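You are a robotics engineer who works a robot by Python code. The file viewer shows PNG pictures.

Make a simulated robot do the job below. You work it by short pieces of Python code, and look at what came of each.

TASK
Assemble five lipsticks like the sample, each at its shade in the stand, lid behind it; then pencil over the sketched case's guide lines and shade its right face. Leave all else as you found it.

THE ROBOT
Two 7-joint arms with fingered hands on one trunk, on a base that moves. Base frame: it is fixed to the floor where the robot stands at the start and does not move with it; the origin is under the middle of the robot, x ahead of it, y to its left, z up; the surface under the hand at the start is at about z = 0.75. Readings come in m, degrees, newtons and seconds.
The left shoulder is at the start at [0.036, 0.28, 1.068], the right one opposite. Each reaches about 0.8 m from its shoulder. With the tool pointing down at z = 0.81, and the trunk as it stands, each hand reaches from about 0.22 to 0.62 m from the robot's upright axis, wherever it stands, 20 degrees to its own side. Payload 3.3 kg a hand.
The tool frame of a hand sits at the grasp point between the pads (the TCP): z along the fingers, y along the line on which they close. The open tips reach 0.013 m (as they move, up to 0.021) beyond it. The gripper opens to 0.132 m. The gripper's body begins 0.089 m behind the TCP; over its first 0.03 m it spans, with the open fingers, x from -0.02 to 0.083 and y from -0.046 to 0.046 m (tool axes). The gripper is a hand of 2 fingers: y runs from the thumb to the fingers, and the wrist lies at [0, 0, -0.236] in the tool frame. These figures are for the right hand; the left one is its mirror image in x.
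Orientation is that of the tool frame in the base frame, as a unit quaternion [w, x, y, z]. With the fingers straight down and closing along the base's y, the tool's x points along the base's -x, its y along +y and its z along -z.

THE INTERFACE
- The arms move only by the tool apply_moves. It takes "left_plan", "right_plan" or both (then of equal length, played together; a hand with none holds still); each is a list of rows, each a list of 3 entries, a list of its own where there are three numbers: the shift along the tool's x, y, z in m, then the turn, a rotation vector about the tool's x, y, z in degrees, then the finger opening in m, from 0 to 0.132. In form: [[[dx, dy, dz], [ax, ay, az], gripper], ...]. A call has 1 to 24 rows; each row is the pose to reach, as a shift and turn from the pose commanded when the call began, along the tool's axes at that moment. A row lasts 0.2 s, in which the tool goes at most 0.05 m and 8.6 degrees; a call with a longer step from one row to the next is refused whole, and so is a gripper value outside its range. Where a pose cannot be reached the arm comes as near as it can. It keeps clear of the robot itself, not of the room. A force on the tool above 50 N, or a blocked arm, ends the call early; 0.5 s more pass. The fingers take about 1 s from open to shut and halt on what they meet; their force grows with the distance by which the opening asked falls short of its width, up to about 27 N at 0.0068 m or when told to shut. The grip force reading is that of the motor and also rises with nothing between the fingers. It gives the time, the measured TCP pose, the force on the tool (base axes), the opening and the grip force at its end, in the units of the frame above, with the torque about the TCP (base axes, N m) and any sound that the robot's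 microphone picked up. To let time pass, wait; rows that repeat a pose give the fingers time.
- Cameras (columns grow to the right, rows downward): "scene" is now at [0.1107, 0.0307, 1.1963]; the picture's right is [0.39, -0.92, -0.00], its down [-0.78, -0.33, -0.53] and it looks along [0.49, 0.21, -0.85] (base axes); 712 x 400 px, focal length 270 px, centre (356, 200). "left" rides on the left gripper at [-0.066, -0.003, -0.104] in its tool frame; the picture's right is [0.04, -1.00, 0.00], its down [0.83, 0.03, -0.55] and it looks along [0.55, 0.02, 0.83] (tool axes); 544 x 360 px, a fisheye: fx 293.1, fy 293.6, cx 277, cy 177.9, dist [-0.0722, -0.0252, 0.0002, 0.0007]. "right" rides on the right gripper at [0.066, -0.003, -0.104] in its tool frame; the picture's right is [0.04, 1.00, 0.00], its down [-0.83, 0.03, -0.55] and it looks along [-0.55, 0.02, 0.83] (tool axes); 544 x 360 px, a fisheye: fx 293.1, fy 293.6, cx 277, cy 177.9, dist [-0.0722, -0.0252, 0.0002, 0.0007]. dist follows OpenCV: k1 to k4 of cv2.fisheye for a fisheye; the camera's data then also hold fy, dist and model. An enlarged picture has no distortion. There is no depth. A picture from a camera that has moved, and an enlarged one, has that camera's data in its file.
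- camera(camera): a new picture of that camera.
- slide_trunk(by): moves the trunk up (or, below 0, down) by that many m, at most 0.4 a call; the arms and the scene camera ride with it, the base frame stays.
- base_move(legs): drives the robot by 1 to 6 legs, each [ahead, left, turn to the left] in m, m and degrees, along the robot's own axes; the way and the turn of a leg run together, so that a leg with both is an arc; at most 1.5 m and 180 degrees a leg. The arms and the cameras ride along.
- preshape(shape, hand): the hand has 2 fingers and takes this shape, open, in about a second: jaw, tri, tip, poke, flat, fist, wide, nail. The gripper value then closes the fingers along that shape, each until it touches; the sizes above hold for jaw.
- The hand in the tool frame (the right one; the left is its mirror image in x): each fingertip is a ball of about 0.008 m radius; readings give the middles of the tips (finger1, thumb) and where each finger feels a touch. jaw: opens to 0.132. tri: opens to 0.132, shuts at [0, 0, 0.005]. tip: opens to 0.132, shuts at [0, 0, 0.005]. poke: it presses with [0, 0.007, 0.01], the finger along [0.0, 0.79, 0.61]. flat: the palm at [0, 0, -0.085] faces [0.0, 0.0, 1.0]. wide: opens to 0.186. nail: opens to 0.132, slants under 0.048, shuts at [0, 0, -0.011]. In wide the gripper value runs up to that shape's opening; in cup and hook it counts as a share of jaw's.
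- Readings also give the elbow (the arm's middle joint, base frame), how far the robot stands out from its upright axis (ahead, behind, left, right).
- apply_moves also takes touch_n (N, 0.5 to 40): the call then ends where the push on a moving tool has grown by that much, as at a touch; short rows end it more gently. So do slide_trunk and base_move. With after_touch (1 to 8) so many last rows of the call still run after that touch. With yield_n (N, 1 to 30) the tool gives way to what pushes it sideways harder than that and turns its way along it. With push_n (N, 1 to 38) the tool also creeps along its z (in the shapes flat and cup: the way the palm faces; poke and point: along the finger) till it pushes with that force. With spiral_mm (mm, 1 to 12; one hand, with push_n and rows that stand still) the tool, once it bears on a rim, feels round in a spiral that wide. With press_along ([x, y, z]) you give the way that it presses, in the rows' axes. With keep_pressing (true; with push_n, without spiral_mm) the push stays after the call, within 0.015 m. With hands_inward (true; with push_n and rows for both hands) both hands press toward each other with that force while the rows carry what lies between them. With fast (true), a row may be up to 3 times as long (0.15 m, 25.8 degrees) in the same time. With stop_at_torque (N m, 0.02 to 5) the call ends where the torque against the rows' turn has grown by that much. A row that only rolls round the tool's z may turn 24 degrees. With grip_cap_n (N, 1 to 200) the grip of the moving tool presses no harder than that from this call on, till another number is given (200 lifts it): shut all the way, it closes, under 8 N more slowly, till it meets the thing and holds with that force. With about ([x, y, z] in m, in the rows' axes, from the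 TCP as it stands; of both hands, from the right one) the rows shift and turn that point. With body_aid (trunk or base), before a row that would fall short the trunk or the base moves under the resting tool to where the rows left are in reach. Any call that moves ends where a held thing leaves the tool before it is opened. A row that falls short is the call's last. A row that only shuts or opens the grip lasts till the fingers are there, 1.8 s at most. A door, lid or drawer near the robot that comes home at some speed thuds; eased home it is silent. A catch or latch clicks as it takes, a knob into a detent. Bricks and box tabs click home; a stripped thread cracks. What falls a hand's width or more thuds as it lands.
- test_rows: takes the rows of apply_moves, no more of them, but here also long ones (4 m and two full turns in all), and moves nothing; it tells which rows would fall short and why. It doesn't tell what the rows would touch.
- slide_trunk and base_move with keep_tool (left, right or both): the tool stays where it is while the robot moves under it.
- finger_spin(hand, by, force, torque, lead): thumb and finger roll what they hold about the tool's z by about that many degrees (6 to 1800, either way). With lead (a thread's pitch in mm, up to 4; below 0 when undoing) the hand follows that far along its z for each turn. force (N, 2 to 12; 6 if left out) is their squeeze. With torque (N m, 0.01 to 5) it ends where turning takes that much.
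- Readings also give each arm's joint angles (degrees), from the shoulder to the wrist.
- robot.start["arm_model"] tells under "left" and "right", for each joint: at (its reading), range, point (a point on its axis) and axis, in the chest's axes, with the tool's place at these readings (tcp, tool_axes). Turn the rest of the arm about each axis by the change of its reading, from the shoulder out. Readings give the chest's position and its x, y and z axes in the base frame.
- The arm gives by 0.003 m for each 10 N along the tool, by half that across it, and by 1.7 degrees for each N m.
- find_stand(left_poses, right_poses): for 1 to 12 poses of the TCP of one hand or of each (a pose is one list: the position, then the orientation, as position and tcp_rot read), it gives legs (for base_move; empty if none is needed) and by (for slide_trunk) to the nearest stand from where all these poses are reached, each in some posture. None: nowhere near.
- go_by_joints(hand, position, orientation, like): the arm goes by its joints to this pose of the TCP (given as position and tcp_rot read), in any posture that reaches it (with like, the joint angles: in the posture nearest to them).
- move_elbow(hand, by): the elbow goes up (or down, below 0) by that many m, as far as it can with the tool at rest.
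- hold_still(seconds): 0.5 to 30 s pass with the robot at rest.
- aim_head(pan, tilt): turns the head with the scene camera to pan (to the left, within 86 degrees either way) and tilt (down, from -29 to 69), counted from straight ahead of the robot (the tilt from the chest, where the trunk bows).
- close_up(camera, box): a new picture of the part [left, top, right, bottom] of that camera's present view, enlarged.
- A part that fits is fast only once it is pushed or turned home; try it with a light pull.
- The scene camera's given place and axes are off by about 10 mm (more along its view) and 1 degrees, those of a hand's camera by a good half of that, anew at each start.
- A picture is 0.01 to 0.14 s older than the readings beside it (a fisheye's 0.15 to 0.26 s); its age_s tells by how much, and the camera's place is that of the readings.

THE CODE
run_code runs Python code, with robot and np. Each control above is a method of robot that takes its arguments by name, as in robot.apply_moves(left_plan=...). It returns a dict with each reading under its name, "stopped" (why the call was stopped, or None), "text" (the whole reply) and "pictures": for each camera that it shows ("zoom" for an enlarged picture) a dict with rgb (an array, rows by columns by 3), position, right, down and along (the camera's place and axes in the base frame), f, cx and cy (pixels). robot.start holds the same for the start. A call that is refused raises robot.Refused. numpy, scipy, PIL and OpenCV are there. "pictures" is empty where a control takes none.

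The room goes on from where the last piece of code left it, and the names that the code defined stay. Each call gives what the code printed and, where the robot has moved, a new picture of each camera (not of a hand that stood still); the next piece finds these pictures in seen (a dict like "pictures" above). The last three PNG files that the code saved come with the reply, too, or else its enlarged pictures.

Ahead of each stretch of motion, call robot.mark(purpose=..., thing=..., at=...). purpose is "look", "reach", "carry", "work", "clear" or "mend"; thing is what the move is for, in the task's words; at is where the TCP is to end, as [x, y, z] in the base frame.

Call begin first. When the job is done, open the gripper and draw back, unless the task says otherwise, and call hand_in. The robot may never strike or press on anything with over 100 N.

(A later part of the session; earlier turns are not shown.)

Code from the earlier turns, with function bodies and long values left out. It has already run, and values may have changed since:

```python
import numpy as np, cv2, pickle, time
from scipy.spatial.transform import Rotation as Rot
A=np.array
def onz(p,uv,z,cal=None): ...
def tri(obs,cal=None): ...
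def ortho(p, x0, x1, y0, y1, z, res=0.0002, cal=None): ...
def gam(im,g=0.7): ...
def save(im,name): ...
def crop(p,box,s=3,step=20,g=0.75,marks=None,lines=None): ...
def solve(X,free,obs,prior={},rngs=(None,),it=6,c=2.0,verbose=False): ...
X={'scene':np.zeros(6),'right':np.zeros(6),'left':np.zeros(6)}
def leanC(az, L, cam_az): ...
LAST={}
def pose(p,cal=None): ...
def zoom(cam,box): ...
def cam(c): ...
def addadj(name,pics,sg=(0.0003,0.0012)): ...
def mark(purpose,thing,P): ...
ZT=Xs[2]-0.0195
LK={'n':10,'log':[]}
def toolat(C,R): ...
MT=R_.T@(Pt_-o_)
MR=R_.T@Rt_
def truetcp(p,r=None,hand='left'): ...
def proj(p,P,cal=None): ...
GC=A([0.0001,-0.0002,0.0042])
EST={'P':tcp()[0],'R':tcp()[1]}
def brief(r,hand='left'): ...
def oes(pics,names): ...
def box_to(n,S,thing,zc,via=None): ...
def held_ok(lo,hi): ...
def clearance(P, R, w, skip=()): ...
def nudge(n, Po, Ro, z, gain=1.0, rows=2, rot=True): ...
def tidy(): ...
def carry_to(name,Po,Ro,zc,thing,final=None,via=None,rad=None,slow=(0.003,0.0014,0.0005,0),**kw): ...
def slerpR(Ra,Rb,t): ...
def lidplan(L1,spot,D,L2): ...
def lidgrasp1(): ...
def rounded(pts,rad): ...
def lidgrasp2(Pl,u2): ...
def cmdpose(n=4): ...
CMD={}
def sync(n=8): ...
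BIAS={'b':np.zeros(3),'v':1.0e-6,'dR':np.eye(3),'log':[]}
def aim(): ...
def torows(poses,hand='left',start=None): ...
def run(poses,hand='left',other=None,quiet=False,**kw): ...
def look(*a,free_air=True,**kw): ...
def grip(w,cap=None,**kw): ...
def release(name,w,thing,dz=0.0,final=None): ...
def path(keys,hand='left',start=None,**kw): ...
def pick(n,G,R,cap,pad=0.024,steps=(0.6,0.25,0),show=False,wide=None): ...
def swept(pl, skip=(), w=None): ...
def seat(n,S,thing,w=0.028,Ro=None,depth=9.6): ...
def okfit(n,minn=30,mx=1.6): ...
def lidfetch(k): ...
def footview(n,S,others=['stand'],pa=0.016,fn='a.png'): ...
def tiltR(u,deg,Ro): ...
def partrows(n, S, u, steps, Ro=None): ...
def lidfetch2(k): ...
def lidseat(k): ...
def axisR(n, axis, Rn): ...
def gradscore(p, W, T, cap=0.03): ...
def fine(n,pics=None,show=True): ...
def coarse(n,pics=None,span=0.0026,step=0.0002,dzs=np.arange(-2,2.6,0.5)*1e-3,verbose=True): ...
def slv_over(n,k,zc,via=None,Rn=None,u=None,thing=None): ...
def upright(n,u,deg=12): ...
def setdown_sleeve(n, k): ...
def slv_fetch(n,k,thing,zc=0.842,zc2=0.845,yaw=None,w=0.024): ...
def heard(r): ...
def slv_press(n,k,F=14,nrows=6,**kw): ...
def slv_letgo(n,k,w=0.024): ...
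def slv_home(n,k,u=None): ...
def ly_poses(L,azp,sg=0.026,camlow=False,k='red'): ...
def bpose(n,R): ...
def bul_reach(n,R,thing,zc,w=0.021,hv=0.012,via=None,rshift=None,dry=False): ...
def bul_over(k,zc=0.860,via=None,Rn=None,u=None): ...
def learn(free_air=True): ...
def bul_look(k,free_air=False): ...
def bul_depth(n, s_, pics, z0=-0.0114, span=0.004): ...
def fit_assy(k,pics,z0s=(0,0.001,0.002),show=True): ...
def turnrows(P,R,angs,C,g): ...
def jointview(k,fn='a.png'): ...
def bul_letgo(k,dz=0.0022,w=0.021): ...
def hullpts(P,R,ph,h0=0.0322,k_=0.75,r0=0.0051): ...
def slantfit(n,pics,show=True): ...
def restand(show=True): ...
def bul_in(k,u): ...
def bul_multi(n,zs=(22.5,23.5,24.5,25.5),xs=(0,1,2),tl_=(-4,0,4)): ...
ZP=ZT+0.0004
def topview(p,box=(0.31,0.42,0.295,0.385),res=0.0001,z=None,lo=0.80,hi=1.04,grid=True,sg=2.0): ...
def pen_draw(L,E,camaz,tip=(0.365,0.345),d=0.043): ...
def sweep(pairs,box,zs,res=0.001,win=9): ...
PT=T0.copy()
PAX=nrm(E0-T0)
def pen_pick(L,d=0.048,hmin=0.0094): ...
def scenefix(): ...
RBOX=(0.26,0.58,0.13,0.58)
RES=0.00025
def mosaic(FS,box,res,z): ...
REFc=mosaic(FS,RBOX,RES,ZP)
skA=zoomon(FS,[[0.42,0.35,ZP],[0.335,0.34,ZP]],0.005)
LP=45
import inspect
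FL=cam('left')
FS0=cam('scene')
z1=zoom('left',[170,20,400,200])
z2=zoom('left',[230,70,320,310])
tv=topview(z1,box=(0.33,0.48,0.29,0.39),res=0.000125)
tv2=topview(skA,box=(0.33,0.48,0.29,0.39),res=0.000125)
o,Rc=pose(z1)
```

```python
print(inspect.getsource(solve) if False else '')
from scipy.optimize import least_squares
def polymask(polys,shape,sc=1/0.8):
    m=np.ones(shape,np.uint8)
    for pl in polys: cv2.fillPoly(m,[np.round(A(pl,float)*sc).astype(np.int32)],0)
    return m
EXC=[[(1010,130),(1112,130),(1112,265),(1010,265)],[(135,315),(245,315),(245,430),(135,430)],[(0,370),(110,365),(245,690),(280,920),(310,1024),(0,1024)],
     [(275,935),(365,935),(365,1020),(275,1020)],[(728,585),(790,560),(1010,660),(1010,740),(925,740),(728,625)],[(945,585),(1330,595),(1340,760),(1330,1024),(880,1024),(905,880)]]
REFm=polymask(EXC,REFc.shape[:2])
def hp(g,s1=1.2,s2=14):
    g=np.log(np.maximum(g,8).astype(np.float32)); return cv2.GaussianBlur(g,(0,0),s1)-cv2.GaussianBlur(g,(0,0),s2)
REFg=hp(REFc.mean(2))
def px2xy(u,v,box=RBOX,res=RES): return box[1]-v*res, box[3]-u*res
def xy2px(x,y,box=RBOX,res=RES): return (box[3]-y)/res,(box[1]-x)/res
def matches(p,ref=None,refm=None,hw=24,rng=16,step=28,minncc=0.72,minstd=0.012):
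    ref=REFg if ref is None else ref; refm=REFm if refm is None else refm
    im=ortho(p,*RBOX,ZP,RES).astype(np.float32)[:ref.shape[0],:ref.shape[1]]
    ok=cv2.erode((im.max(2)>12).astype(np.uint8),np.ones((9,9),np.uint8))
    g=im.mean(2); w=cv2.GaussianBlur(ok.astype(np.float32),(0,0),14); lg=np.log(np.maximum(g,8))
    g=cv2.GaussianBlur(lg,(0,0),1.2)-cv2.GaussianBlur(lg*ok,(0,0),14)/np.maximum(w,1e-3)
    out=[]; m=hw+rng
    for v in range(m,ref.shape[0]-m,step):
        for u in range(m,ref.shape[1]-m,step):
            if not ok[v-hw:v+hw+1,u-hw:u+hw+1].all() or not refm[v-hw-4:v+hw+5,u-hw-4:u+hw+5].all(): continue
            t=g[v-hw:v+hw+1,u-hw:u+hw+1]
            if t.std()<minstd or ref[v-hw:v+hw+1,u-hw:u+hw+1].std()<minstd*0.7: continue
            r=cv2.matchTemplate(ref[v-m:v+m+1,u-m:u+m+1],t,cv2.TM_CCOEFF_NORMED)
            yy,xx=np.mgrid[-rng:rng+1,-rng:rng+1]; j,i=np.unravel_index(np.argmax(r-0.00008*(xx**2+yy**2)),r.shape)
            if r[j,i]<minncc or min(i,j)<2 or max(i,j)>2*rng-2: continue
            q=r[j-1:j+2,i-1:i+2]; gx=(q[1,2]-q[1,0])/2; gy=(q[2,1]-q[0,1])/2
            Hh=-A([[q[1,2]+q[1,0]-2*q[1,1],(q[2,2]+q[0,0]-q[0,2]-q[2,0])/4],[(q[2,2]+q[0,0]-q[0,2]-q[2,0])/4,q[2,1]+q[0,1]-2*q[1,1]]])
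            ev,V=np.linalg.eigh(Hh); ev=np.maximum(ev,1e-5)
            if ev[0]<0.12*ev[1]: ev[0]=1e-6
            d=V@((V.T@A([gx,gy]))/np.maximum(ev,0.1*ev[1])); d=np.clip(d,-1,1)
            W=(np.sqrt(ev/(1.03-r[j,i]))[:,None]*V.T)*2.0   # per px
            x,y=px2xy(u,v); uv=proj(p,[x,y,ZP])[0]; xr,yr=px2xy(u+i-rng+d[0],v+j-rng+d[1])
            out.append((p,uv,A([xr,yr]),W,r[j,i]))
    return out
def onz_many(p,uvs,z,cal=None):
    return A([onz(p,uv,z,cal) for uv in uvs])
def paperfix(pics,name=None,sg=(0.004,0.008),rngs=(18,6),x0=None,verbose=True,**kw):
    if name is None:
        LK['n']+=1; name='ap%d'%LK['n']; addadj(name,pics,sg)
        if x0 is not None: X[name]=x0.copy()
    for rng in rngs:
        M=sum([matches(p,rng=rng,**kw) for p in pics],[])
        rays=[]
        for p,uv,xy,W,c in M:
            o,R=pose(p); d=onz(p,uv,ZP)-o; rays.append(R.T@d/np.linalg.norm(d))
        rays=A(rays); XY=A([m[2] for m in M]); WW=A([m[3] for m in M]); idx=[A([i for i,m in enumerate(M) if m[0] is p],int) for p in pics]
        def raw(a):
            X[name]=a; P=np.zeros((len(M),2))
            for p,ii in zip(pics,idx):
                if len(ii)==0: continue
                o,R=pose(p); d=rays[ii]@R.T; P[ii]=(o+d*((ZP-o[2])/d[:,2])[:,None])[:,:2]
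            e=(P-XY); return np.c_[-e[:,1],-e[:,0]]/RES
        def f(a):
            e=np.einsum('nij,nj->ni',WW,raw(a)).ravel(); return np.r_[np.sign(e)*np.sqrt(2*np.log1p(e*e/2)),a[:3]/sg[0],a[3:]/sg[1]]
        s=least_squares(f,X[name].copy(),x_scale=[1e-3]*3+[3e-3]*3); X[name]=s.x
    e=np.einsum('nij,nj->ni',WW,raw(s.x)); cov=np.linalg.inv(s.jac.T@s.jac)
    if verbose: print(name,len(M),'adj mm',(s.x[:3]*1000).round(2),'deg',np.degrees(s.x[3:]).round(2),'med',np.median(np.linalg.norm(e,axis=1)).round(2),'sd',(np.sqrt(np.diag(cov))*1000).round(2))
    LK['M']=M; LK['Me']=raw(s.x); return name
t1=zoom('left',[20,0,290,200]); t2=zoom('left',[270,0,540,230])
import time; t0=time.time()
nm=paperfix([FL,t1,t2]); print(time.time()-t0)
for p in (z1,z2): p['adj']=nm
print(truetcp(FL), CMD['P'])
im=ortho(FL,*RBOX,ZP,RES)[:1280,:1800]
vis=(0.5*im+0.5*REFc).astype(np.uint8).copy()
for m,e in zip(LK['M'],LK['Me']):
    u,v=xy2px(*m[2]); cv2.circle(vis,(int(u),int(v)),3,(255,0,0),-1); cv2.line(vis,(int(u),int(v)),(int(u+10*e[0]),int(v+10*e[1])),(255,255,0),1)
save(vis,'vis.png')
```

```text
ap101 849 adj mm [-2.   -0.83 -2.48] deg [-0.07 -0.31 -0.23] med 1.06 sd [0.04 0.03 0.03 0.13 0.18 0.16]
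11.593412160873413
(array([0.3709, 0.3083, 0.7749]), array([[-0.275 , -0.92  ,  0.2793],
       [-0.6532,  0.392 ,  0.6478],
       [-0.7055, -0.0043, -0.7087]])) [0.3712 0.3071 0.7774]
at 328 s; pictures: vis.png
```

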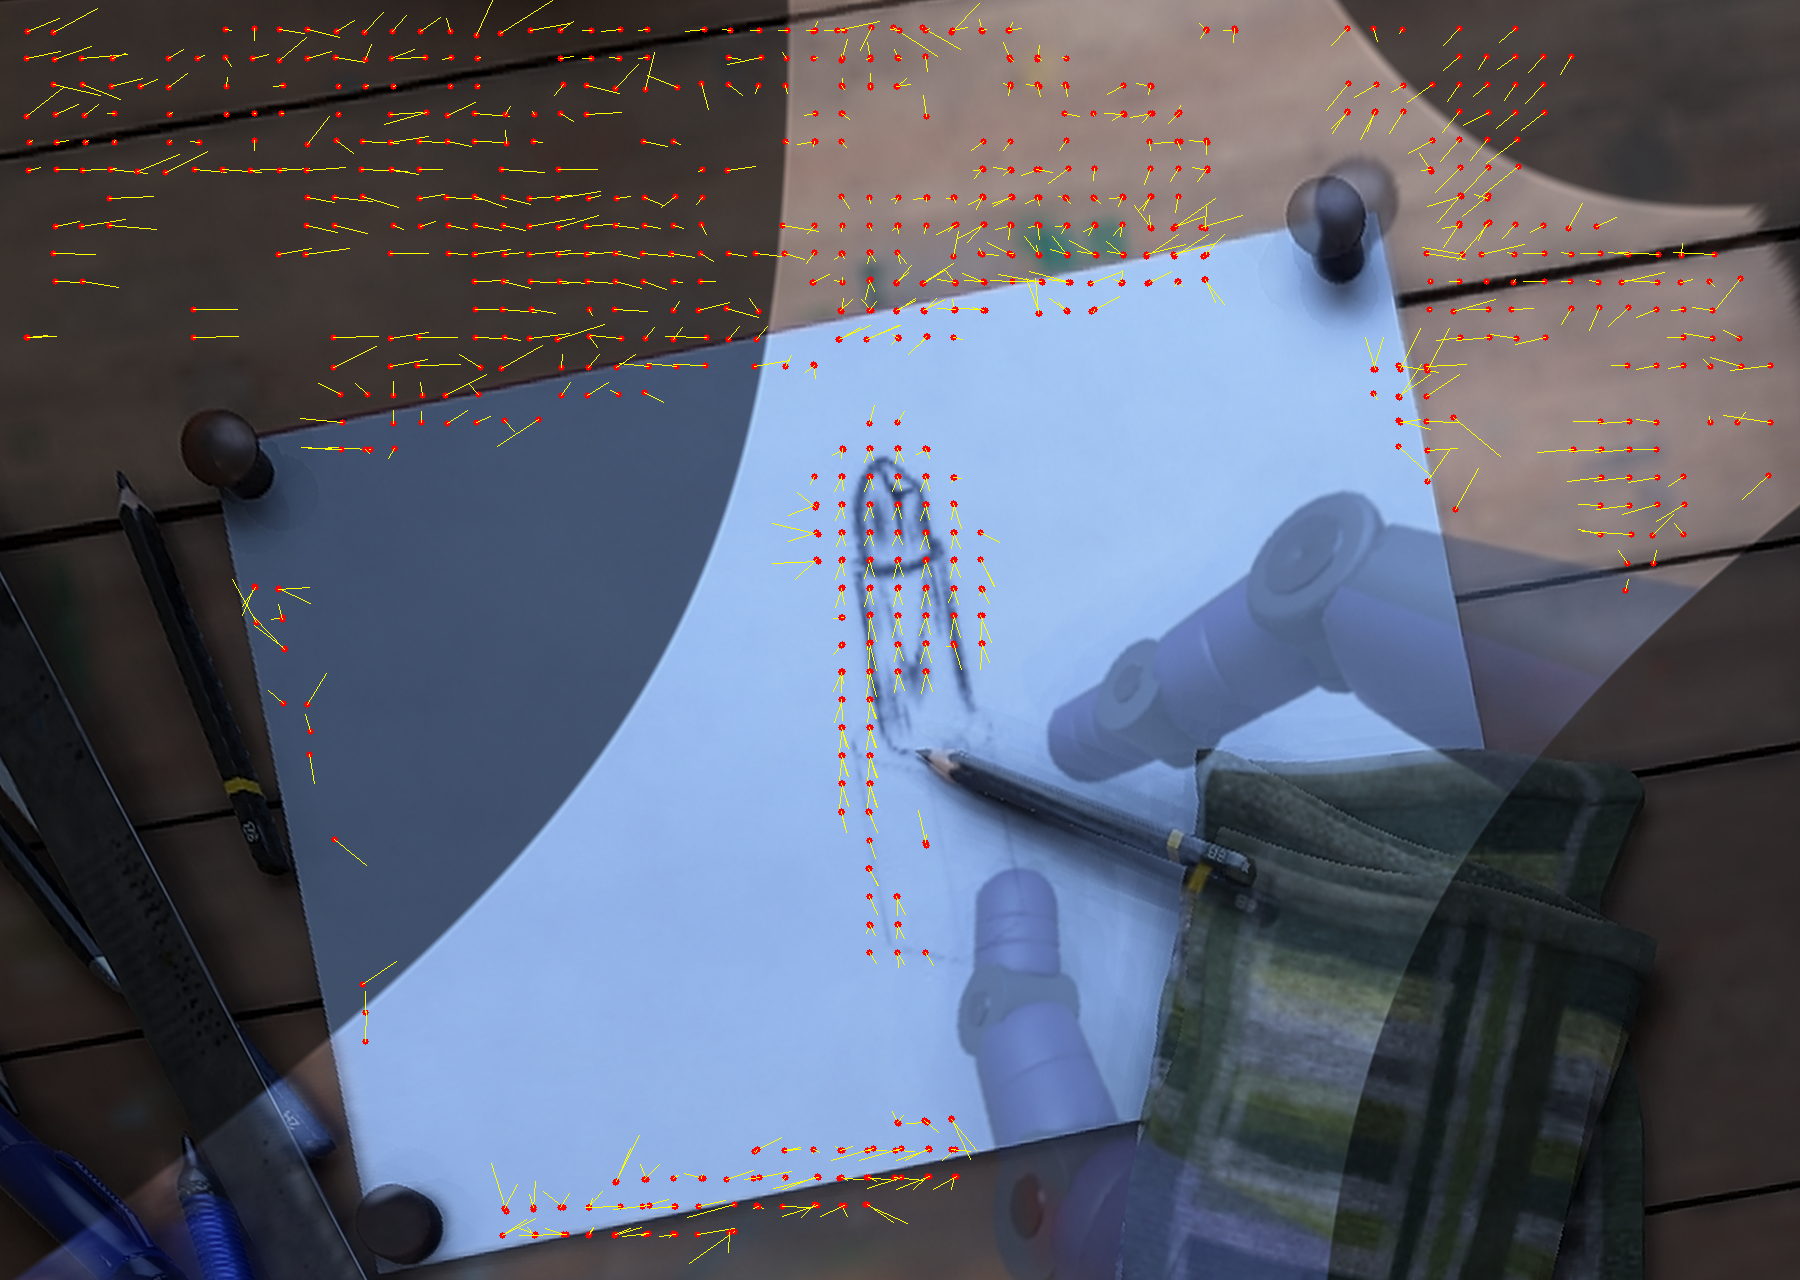

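```python
OS1=pose(skA)[0]; print(OS1)
PAPER=A([(178,352),(1100,170),(1240,830),(303,1020)])/0.8
def inpaper(xy,m=-10):
    u,v=xy2px(*xy); return cv2.pointPolygonTest(PAPER.astype(np.float32),(float(u),float(v)),True)
def fitM(M,name,sg=(0.004,0.008),freez=True,dz0=0.0,verbose=True):
    pics=[]; 
    for m in M:
        if not any(m[0] is p for p in pics): pics.append(m[0])
    rays=[]
    for p,uv,xy,W,c in M:
        o,R=pose(p); d=onz(p,uv,ZP)-o; rays.append(R.T@d/np.linalg.norm(d))
    rays=A(rays); XY=A([m[2] for m in M]); WW=A([m[3] for m in M]); idx=[A([i for i,m in enumerate(M) if m[0] is p],int) for p in pics]
    dd=A([inpaper(m[2]) for m in M]); onp=dd>-26
    def raw(a):
        X[name]=a[:6]; P=np.zeros((len(M),2)); z=np.where(onp,ZP+(a[6] if freez else dz0),ZT)
        for p,ii in zip(pics,idx):
            o,R=pose(p); d=rays[ii]@R.T; P[ii]=(o+d*((z[ii]-o[2])/d[:,2])[:,None])[:,:2]
        Q=OS1[:2]+(XY-OS1[:2])*((z-OS1[2])/(ZP-OS1[2]))[:,None]
        e=(P-Q); return np.c_[-e[:,1],-e[:,0]]/RES
    def f(a):
        e=np.einsum('nij,nj->ni',WW,raw(a)).ravel(); return np.r_[np.sign(e)*np.sqrt(2*np.log1p(e*e/2)),a[:3]/sg[0],a[3:6]/sg[1],a[6]/0.005]
    s=least_squares(f,np.r_[X[name],0.],x_scale=[1e-3]*3+[3e-3]*3+[1e-3]); r=raw(s.x); e=np.einsum('nij,nj->ni',WW,r)
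    if verbose: print(name,len(M),'adj mm',(s.x[:3]*1000).round(2),'deg',np.degrees(s.x[3:6]).round(2),'dz',(s.x[6]*1000).round(2),'med',np.median(np.linalg.norm(e,axis=1)).round(2))
    for p,ii in zip(pics,idx):
        k=ii[dd[ii]>60]
        if len(k) and verbose: print('   pic',len(ii),'sketch',len(k),'mean px',np.median(r[k],0).round(2))
    return s.x,r
M0=LK['M']
a,r=fitM(M0,nm); print(truetcp(FL)[0])
a,r=fitM([m for m in M0 if m[0] is FL],nm); print(truetcp(FL)[0])
a,r=fitM([m for m in M0 if m[0] is not FL],nm); print(truetcp(FL)[0])
a,r=fitM(M0,nm)
vis=(0.5*ortho(FL,*RBOX,ZP,RES)[:1280,:1800]+0.5*REFc).astype(np.uint8).copy()
for m,e in zip(M0,r):
    u,v=xy2px(*m[2]); W=m[3]; U,S_,Vt=np.linalg.svd(W); 
    if S_[1]<0.2*S_[0]: e=Vt[0]*(Vt[0]@e)
    cv2.circle(vis,(int(u),int(v)),3,(255,0,0),-1); cv2.line(vis,(int(u),int(v)),(int(u+10*e[0]),int(v+10*e[1])),(255,255,0),1)
save(vis,'vis.png')
```

```text
[0.0992 0.1201 1.1912]
ap101 849 adj mm [-1.73 -1.46 -1.24] deg [-0.03 -0.01 -0.11] dz 1.67 med 0.67
   pic 294 sketch 62 mean px [-0.78  0.61]
   pic 81 sketch 21 mean px [0.2  0.11]
   pic 474 sketch 66 mean px [0.27 0.41]
[0.3706 0.3077 0.7761]
ap101 294 adj mm [-1.42 -2.19 -1.35] deg [ 0.16  0.06 -0.01] dz 1.95 med 0.49
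   pic 294 sketch 62 mean px [-0.09  0.05]
[0.3707 0.3073 0.7761]
ap101 555 adj mm [-1.72 -1.47 -1.02] deg [-0.05  0.02 -0.09] dz 1.85 med 0.49
   pic 81 sketch 21 mean px [-0.  0.]
   pic 474 sketch 66 mean px [0.06 0.2 ]
[0.3705 0.3077 0.7763]
ap101 849 adj mm [-1.73 -1.46 -1.24] deg [-0.03 -0.01 -0.11] dz 1.67 med 0.67
   pic 294 sketch 62 mean px [-0.78  0.61]
   pic 81 sketch 21 mean px [0.2  0.11]
   pic 474 sketch 66 mean px [0.27 0.41]
at 328 s; pictures: vis.png
```

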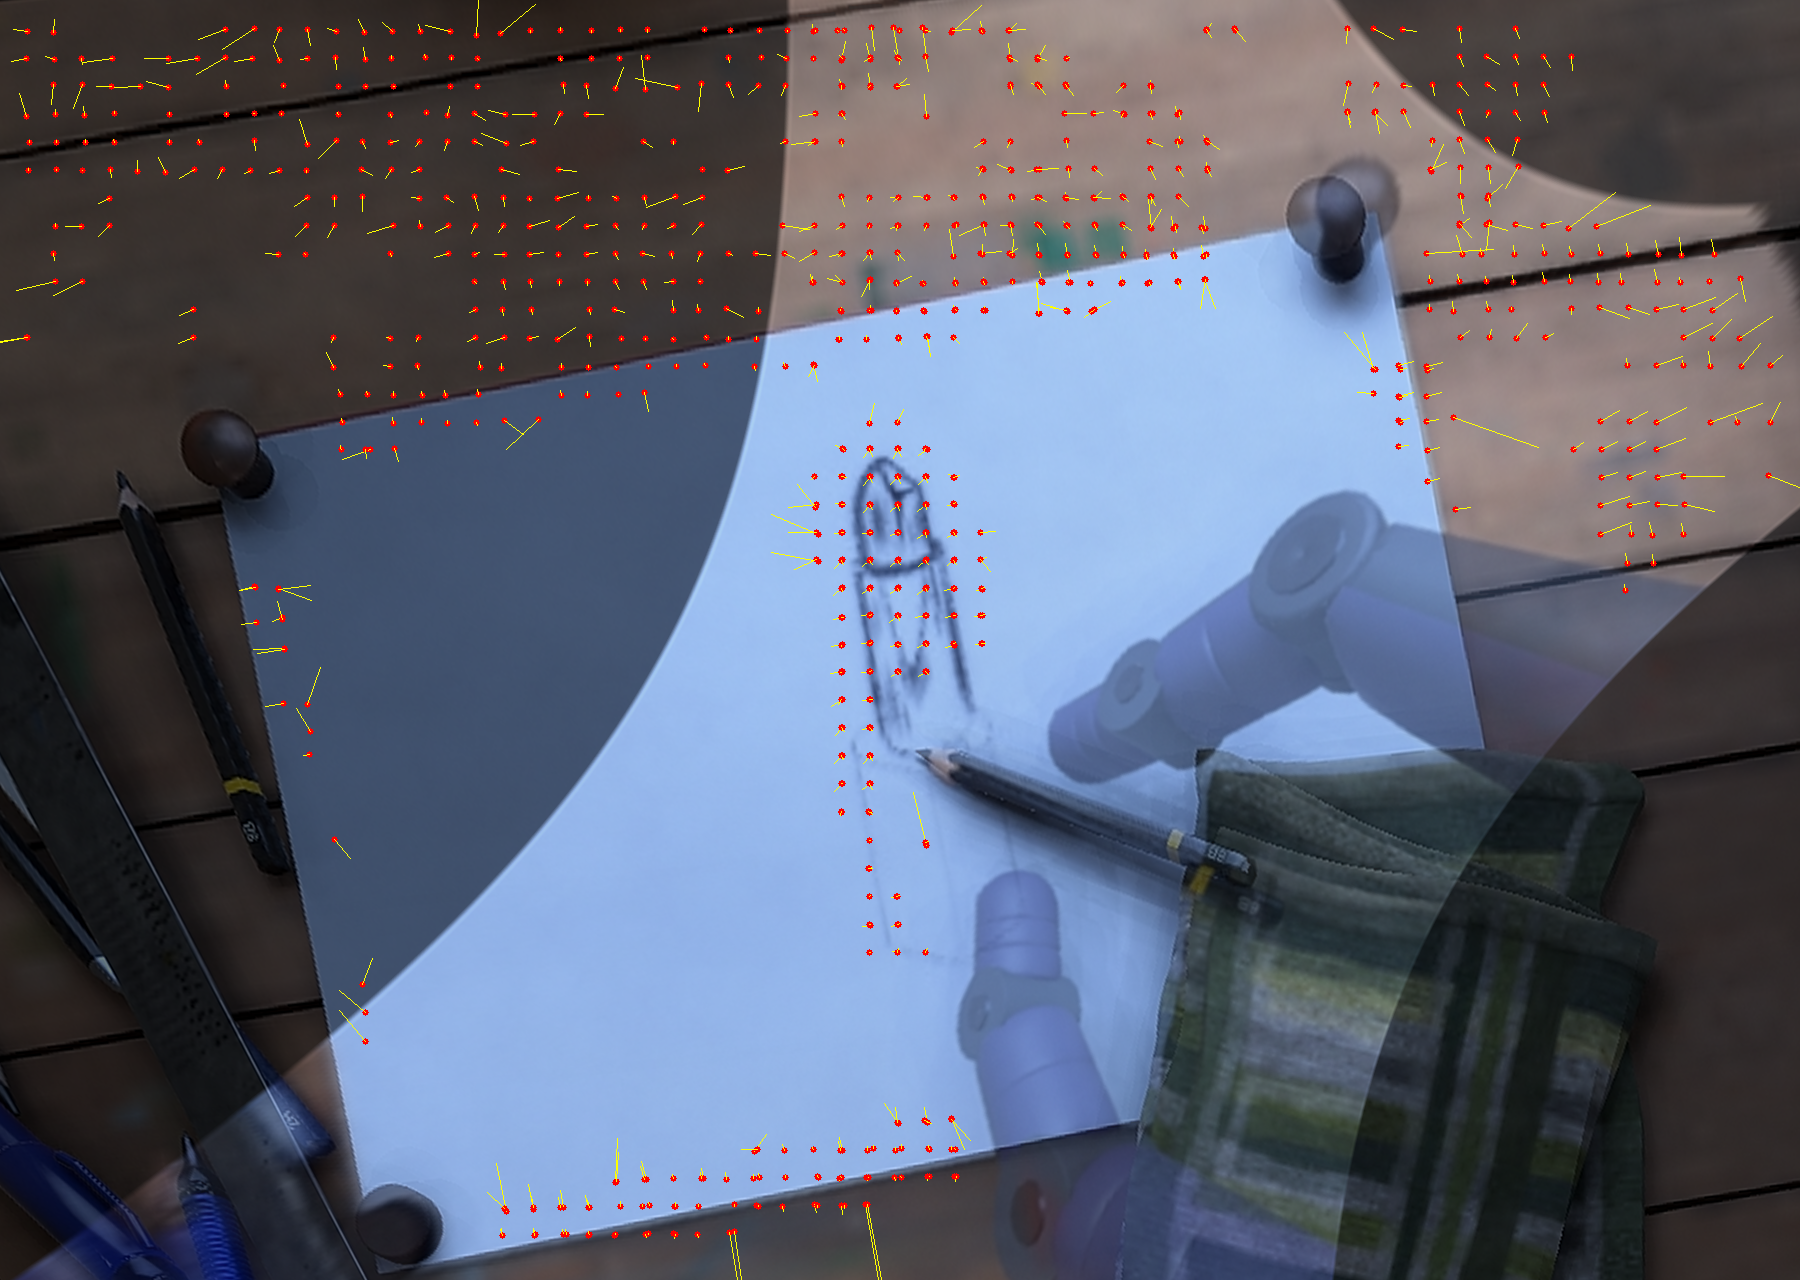

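```python
ZPold=ZP; ZP=ZT+0.0022
k=(ZPold-OS1[2])/(ZP-OS1[2])   # old ortho coord = OS1+(new-OS1)*k
uo,vo=xy2px(OS1[0],OS1[1])
Mw=A([[k,0,uo*(1-k)],[0,k,vo*(1-k)]])
REFc0=REFc.copy(); REFc=cv2.warpAffine(REFc0,Mw,(1800,1280),flags=cv2.INTER_CUBIC|cv2.WARP_INVERSE_MAP,borderMode=cv2.BORDER_REPLICATE)
REFm=cv2.warpAffine(REFm,Mw,(1800,1280),flags=cv2.INTER_NEAREST|cv2.WARP_INVERSE_MAP); REFg=hp(REFc.mean(2))
uo_=A([uo,vo]); PAPER=uo_+(PAPER-uo_)/k
def paperfix(pics,name=None,sg=(0.004,0.008),rngs=(16,5),x0=None,freez=False,**kw):
    if name is None:
        LK['n']+=1; name='ap%d'%LK['n']; addadj(name,pics,sg)
        if x0 is not None: X[name]=x0.copy()
    for i,rng in enumerate(rngs):
        M=sum([matches(p,rng=rng,**kw) for p in pics],[]); a,r=fitM(M,name,sg,freez=freez,verbose=(i==len(rngs)-1))
    LK['M']=M; LK['Me']=r; return name
paperfix([t1,t2,z1],name=nm,rngs=(5,),freez=True)
paperfix([t1,t2,z1],name=nm,rngs=(5,))
print(truetcp(FL)[0],CMD['P'])
z3=zoom('left',[245,80,300,135]); z3['adj']=nm
save(np.hstack([z3['rgb'],z2['rgb']]),'z.png')
print(skA['rgb'].shape, proj(skA,[PT,PT+PAX*0.098]), proj(z2,[PT,PT+PAX*0.098]))
save(cv2.resize(skA['rgb'],None,fx=2,fy=2,interpolation=cv2.INTER_CUBIC),'ska.png')
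```

```text
ap101 354 adj mm [-1.52 -1.41 -0.92] deg [-0.09  0.07 -0.07] dz 0.05 med 0.38
   pic 72 sketch 21 mean px [ 0.02 -0.31]
   pic 212 sketch 66 mean px [ 0.14 -0.06]
   pic 70 sketch 70 mean px [-0.14 -0.04]
ap101 345 adj mm [-1.51 -1.39 -0.94] deg [-0.09  0.07 -0.08] dz 0.0 med 0.42
   pic 69 sketch 21 mean px [ 0.01 -0.27]
   pic 206 sketch 66 mean px [ 0.15 -0.04]
   pic 70 sketch 70 mean px [-0.12  0.02]
[0.3706 0.3077 0.7764] [0.3712 0.3071 0.7774]
(400, 712, 3) [[352.2468 155.0023]
 [580.9285 255.0773]] [[268.8264  40.7498]
 [277.8821 500.6731]]
at 328 s; pictures: z.png, ska.png
```

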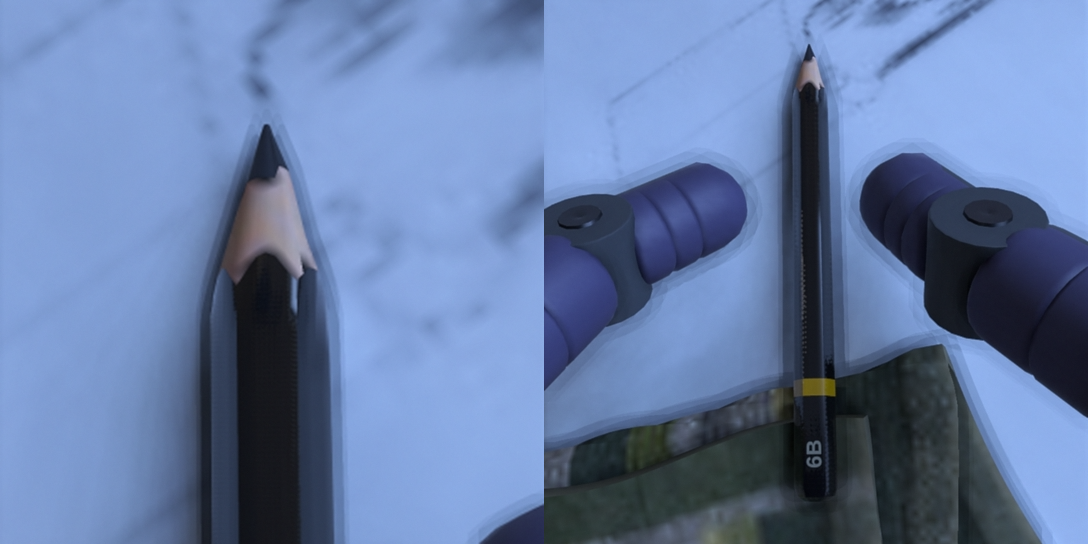

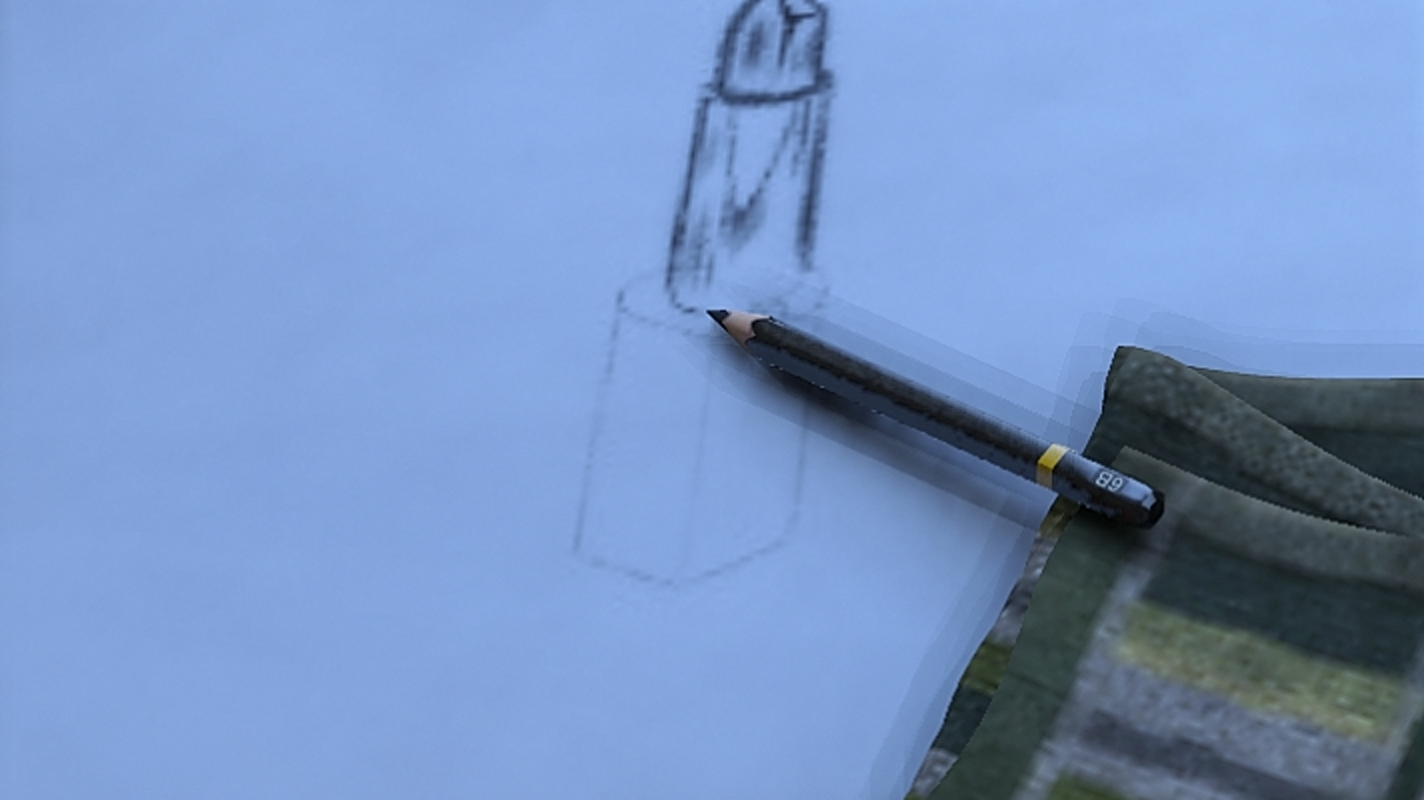

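```python
tp=tri([(z3,(267,124)),(skA,(353,155.2))]); print(tp)
tb=tri([(z2,(271.5,387.5)),(skA,(525.5,232.5))]); print(tb)
tr=tri([(z2,(275,494)),(skA,(577,254))]); print(tr)
tp_=tp[0] if isinstance(tp,tuple) else tp; tb_=tb[0] if isinstance(tb,tuple) else tb; tr_=tr[0] if isinstance(tr,tuple) else tr
ax=(tr_-tp_); print(np.linalg.norm(ax),ax/np.linalg.norm(ax)); ax2=tb_-tp_; print(ax2/np.linalg.norm(ax2))
ax/=np.linalg.norm(ax)
print('h at 48',(tp_+0.048*ax)[2]-ZP,'tip h',tp_[2]-ZP)
Pn,Rn=truetcp(z1); print(Pn,Rn.T@(tp_-Pn),Rn.T@ax, GC)
print(LAST.keys())
print({k:v for k,v in LAST.items() if 'left' in k})
save(np.hstack([crop(z2,(230,150,310,230),6,10)[:480,:480] if False else cv2.resize(gam(z2['rgb'][150:230,225:305],0.6),None,fx=8,fy=8,interpolation=cv2.INTER_CUBIC),cv2.resize(gam(z2['rgb'][350:430,232:312],0.6),None,fx=8,fy=8,interpolation=cv2.INTER_CUBIC)]),'z.png')
```

```text
(array([0.3902, 0.3495, 0.7539]), [0.0, 0.0])
(array([0.3603, 0.2804, 0.7643]), [0.56, 0.56])
(array([0.3536, 0.2627, 0.765 ]), [0.04, 0.04])
0.09479294905715568 [-0.3862 -0.9151  0.1161]
[-0.3926 -0.9096  0.1361]
h at 48 0.007572546846192796 tip h 0.0019978289269482197
[0.3706 0.3077 0.7764] [-0.017  -0.0017  0.0484] [ 0.6244 -0.0006 -0.7811] [ 0.0001 -0.0002  0.0042]
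dict_keys(['time', 'left_position', 'left_tcp_rot', 'left_contact_force', 'left_ft_torque', 'left_gripper_width', 'left_gripper_force', 'left_shape', 'left_fingertips', 'left_joint angles', 'left_elbow', 'right_position', 'right_tcp_rot', 'right_contact_force', 'right_ft_torque', 'right_gripper_width', 'right_gripper_force', 'right_shape', 'right_fingertips', 'right_joint angles', 'right_elbow', 'trunk travel left (down, up)', 'robot x, y, heading', 'stands out', 'chest position', 'chest axes', 'head pan, tilt', 'arm_model', "left joints allow a turn about the tool's z of", 'left_mean force', 'left_touch', 'right_mean force', 'stopped in row 9 (left hand)', 'stopped in row 5 (left hand)', 'stopped in row 6 (left hand)', 'stopped in row 11 (left hand)', 'heard', "right joints allow a turn about the tool's z of", 'stopped in row 12 (left hand)', 'stopped in row 4 (left hand)'])
{'left_position': [0.3717, 0.3078, 0.7769], 'left_tcp_rot': [0.316, -0.511, 0.77, 0.214], 'left_contact_force': [0.1, -0.1, 0.6], 'left_ft_torque': [0.01, 0.01, -0.02], 'left_gripper_width': 0.0191, 'left_gripper_force': 0.0, 'left_shape': 'jaw', 'left_fingertips': [[-0.0001, 0.0178, 0.0061], [-0.0001, -0.019, 0.0053]], 'left_joint angles': [121.0, -13.5, -136.7, 119.2, -75.0, 18.3, 17.2], 'left_elbow': [0.3281, 0.2173, 1.1629], 'trunk travel left (down, up)': [-0.342, 0.419], "left joints allow a turn about the tool's z of": [20.0, -150.0], 'left_mean force': [0.21, 0.06, 0.01], 'left_touch': [[0.001, 0.0059, 0.0047], [0.0008, -0.0062, 0.0045]], 'stopped in row 9 (left hand)': "the force on the tool changed by as much as was asked; the commanded pose now lies on the row's line, as far along as the tool got", 'stopped in row 5 (left hand)': "the force on the tool changed by as much as was asked; the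 commanded pose now lies on the row's line, as far along as the tool got", 'stopped in row 6 (left hand)': "the force on the tool changed by as much as was asked; the commanded pose now lies on the row's line, as far along as the tool got", 'stopped in row 11 (left hand)': "the force on the tool changed by as much as was asked; the commanded pose now lies on the row's line, as far along as the tool got", 'stopped in row 12 (left hand)': "the force on the tool changed by as much as was asked; the commanded pose now lies on the row's line, as far along as the tool got", 'stopped in row 4 (left hand)': "the force on the tool changed by as much as was asked; the commanded pose now lies on the row's line, as far along as the tool got"}
at 328 s; pictures: z.png
```

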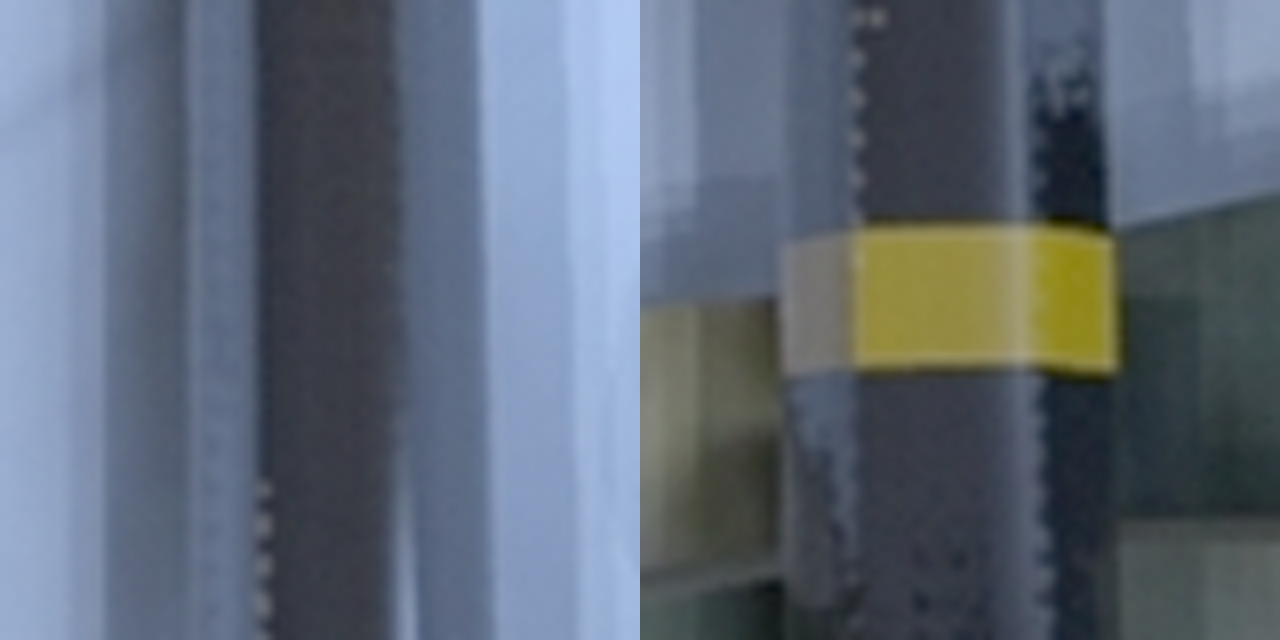

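```python
PT=tp_.copy(); PAX=(ax+ax2/np.linalg.norm(ax2)*0.4); PAX/=np.linalg.norm(PAX); PAZ=np.degrees(np.arctan2(PAX[1],PAX[0]))%360
print(PAX,PAZ)
def setbias(p,g=1.0):
    P,R=truetcp(p); EST['P'],EST['R']=P,R; e=P-CMD['P']; dR=R@CMD['R'].T
    BIAS['b']=BIAS['b']+g*(e-BIAS['b']); BIAS['m']=BIAS['b'].copy(); BIAS['dR']=slerpR(BIAS['dR'],dR,g)
    print('true-cmd',(e*1000).round(2),np.degrees(Rot.from_matrix(dR).as_rotvec()).round(2))
setbias(z1)
DG=0.049
Rg=leanC(PAZ,LP,PAZ+180); Cg=PT+PAX*DG; print('axis h',Cg[2]-ZP); Cg[2]=ZP+0.0083; Gg=toolat(Cg,Rg)
print(Gg-aim()[0], np.degrees(Rot.from_matrix(Rg@aim()[1].T).as_rotvec()))
P0,R0=aim()
poses=[(P0+(Gg-P0)*A([a,a,b]),slerpR(R0,Rg,a),g) for a,b,g in [(0.7,0.25,0.017),(1,0.5,0.014),(1,0.68,0.013),(1,0.8,0.013),(1,0.88,0.013),(1,0.94,0.013),(1,1,0.013)]]
mark('reach','pencil',Gg)
r=run(poses,touch_n=2.0)
print(r['text'][:900])
```

```text
[-0.388  -0.9136  0.1219] 246.98698949577218
true-cmd [-0.6   0.58 -1.03] [-0.12 -0.15 -0.02]
axis h 0.007969014326158486
[-0.0008 -0.0056 -0.0131] [ 0.2434 -0.21   -0.0864]
t 330.0 P [0.3699 0.3013 0.7653] F [0.2, -0.5, 0.6] mean None w 0.0134 gf 0.1 touch 0 | stopped: stopped in row 6 (left hand): the force on the tool changed by as much as was asked; the commanded pose now lies on the row's line, as far along as the tool got []
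time: 330.0
left_position: [0.3703, 0.3006, 0.7652]
left_tcp_rot: [0.317, -0.51, 0.77, 0.213]
left_contact_force: [0.2, -0.5, 0.6]
left_ft_torque: [0.02, -0.01, -0.02]
left_gripper_width: 0.0134
left_gripper_force: 0.1
left_shape: jaw
left_fingertips: [[0.0, 0.0134, 0.0047], [-0.0006, -0.015, 0.004]]
left_joint angles: [118.8, -15.1, -137.3, 116.6, -75.0, 18.0, 17.2]
left_elbow: [0.3282, 0.2124, 1.1537]
right_position: [0.3225, -0.1935, 0.9575]
right_tcp_rot: [-0.001, 0.137, 0.991, 0.0]
right_contact_force: [-0.5, -0.3, -0.1]
right_ft_torque: [0.01, -0.02, -0.02]
right_gripper_width: 0.1319
right_gripper_force: 0.1
right_shape: jaw
right_fingertips: [[-0.0003, 0.0746, 0.0048], [-0.0002, -0.0739, 0.0053]]
right_joint angles: [145.0, 17.1, -123.3, 94.8, -71.5, 45.9, 70.8]
right_elbow: [0.1147, -0.2801, 1.2679]
left joints allow a turn about the tool's z of: [0.0, -150.0]
trunk travel left
at 330 s; pictures: scene, left
```

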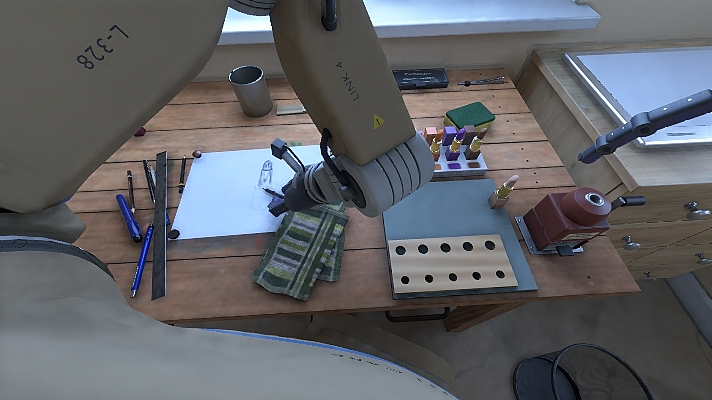

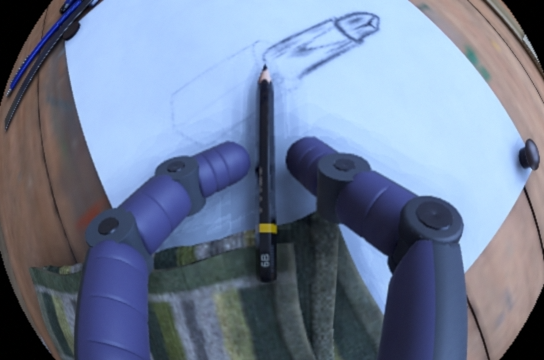

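```python
def handfix(g=None,extra=(),**kw):
    a=zoom('left',[20,0,290,200]); b=zoom('left',[270,0,540,230]); c=zoom('left',[160,10,400,190])
    prev=LK.get('ap'); nm=paperfix([a,b,c],x0=X[prev] if prev else None,**kw); LK['ap']=nm
    P,R=truetcp(c); print('true',P.round(4),'true-cmd',((P-CMD['P'])*1000).round(2),'true-read',((P-A(LAST['left_position']))*1000).round(2))
    if g: setbias(c,g)
    return c
LK['ap']=nm
c_=handfix()
P,R=truetcp(c_)
for t in LAST['left_fingertips']: print('tip h',((P+R@A(t))[2]-ZP)*1000)
print('GC h',((P+R@GC)[2]-ZP)*1000, 'pencil in tool',R.T@(PT+PAX*DG-P)*1000)
z2=zoom('left',[225,55,315,295]); z2['adj']=LK['ap']; z3=zoom('left',[225,120,315,200]); z3['adj']=LK['ap']
print(proj(z2,[PT,PT+PAX*0.095]))
save(np.hstack([gam(z2['rgb'],0.7),gam(z3['rgb'],0.7)]),'z.png')
```

```text
ap102 315 adj mm [-0.74 -2.18 -0.03] deg [-0.1  -0.07 -0.13] dz 0.0 med 0.38
   pic 78 sketch 25 mean px [-0.02 -0.39]
   pic 164 sketch 64 mean px [0.13 0.01]
   pic 73 sketch 73 mean px [-0.13 -0.02]
true [0.3699 0.3002 0.7655] true-cmd [-0.61 -0.46 -0.91] true-read [-0.39 -0.39  0.27]
tip h 10.200342754443593
tip h 11.077541584154083
GC h 10.464939473848855 pencil in tool [0.6352 0.6037 7.1844]
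[[262.1832  26.4845]
 [267.4287 503.3651]]
at 330 s; pictures: z.png
```

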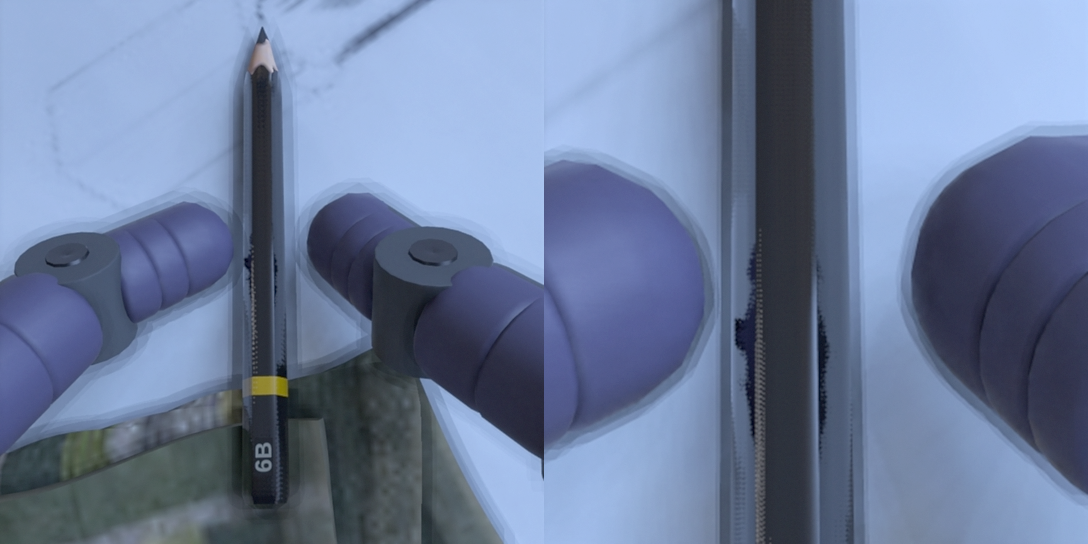

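```python
setbias(c_,1.0)
P0,R0=aim(); sh=R0[:,1]*0.0008+A([PAX[0],PAX[1],0])*0.0015
P1=P0+sh
mark('reach','pencil',P1-A([0,0,0.001]))
poses=[(P1,R0,0.013)]*3+[(P1,R0,0.0)]*3
r=run(poses,push_n=2.0,press_along=list(R0.T@A([0,0,-1.])),grip_cap_n=200)
print({k:v for k,v in r.items() if k.startswith('left')})
print([l for l in r['text'].split('\n') if not l.startswith(('left','right'))])
```

```text
true-cmd [-0.61 -0.46 -0.91] [-0.34  0.04  0.08]
t 331.9 P [0.369  0.3    0.7652] F [-0.6, -0.5, 6.1] mean [0.23, 0.0, 3.07] w 0.0026 gf 17.2 touch 0 | stopped: None []
{'left_position': [0.3705, 0.2985, 0.7679], 'left_tcp_rot': [0.32, -0.508, 0.771, 0.213], 'left_contact_force': [-0.6, -0.5, 6.1], 'left_mean force': [0.23, 0.0, 3.07], 'left_ft_torque': [0.02, 0.02, 0.02], 'left_gripper_width': 0.0026, 'left_gripper_force': 17.2, 'left_shape': 'jaw', 'left_fingertips': [[0.0001, 0.0036, 0.0026], [0.0006, -0.0041, 0.0022]], 'left_joint angles': [118.8, -15.7, -137.1, 116.5, -75.4, 18.3, 17.3], 'left_elbow': [0.3249, 0.2105, 1.1541], "left joints allow a turn about the tool's z of": [0.0, -150.0]}
['time: 331.9', 'trunk travel left (down, up): [-0.342, 0.419]', 'robot x, y, heading: [-0.0123, 0.1171, -15.8]', 'stands out: [0.454, 0.292, 0.343, 0.414]', 'chest position: [0.0079, 0.1073, 1.0621]', 'chest axes: [[0.9588, -0.2714, -0.0843], [0.2725, 0.9622, 0.001], [0.0808, -0.0239, 0.9964]]', 'head pan, tilt: [22.7, 57.5]']
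at 332 s; pictures: scene, left
```

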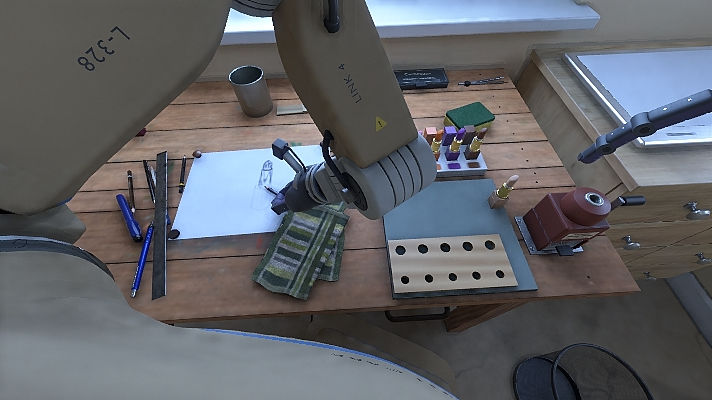

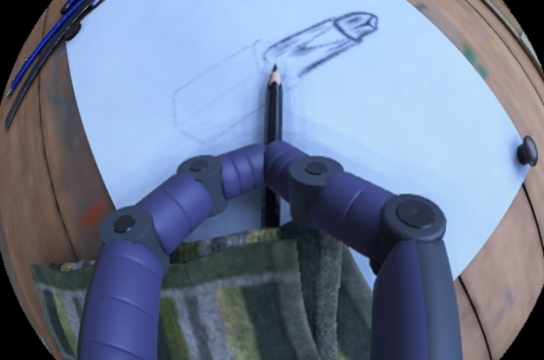

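```python
c_=handfix()
P,R=truetcp(c_)
for t in LAST['left_fingertips']: print('tip h',((P+R@A(t))[2]-ZP)*1000)
z2=zoom('left',[225,55,325,295]); z2['adj']=LK['ap']; z3=zoom('left',[210,180,340,300]); z3['adj']=LK['ap']
save(np.hstack([gam(z2['rgb'],0.7),gam(z3['rgb'],0.55)]),'z.png')
s1=zoom('scene',[235,160,355,240]); save(cv2.resize(gam(s1['rgb'],0.7),None,fx=2,fy=2,interpolation=cv2.INTER_CUBIC),'s1.png')
```

```text
ap103 331 adj mm [-1.19 -2.    0.22] deg [-0.11 -0.05 -0.12] dz 0.0 med 0.41
   pic 80 sketch 26 mean px [-0.05 -0.37]
   pic 176 sketch 63 mean px [0.14 0.06]
   pic 75 sketch 75 mean px [-0.14  0.  ]
true [0.3688 0.2987 0.7667] true-cmd [-0.85 -1.8   0.57] true-read [-1.72  0.17 -1.19]
tip h 12.859027990656857
tip h 12.790736888090738
at 332 s; pictures: z.png, s1.png
```

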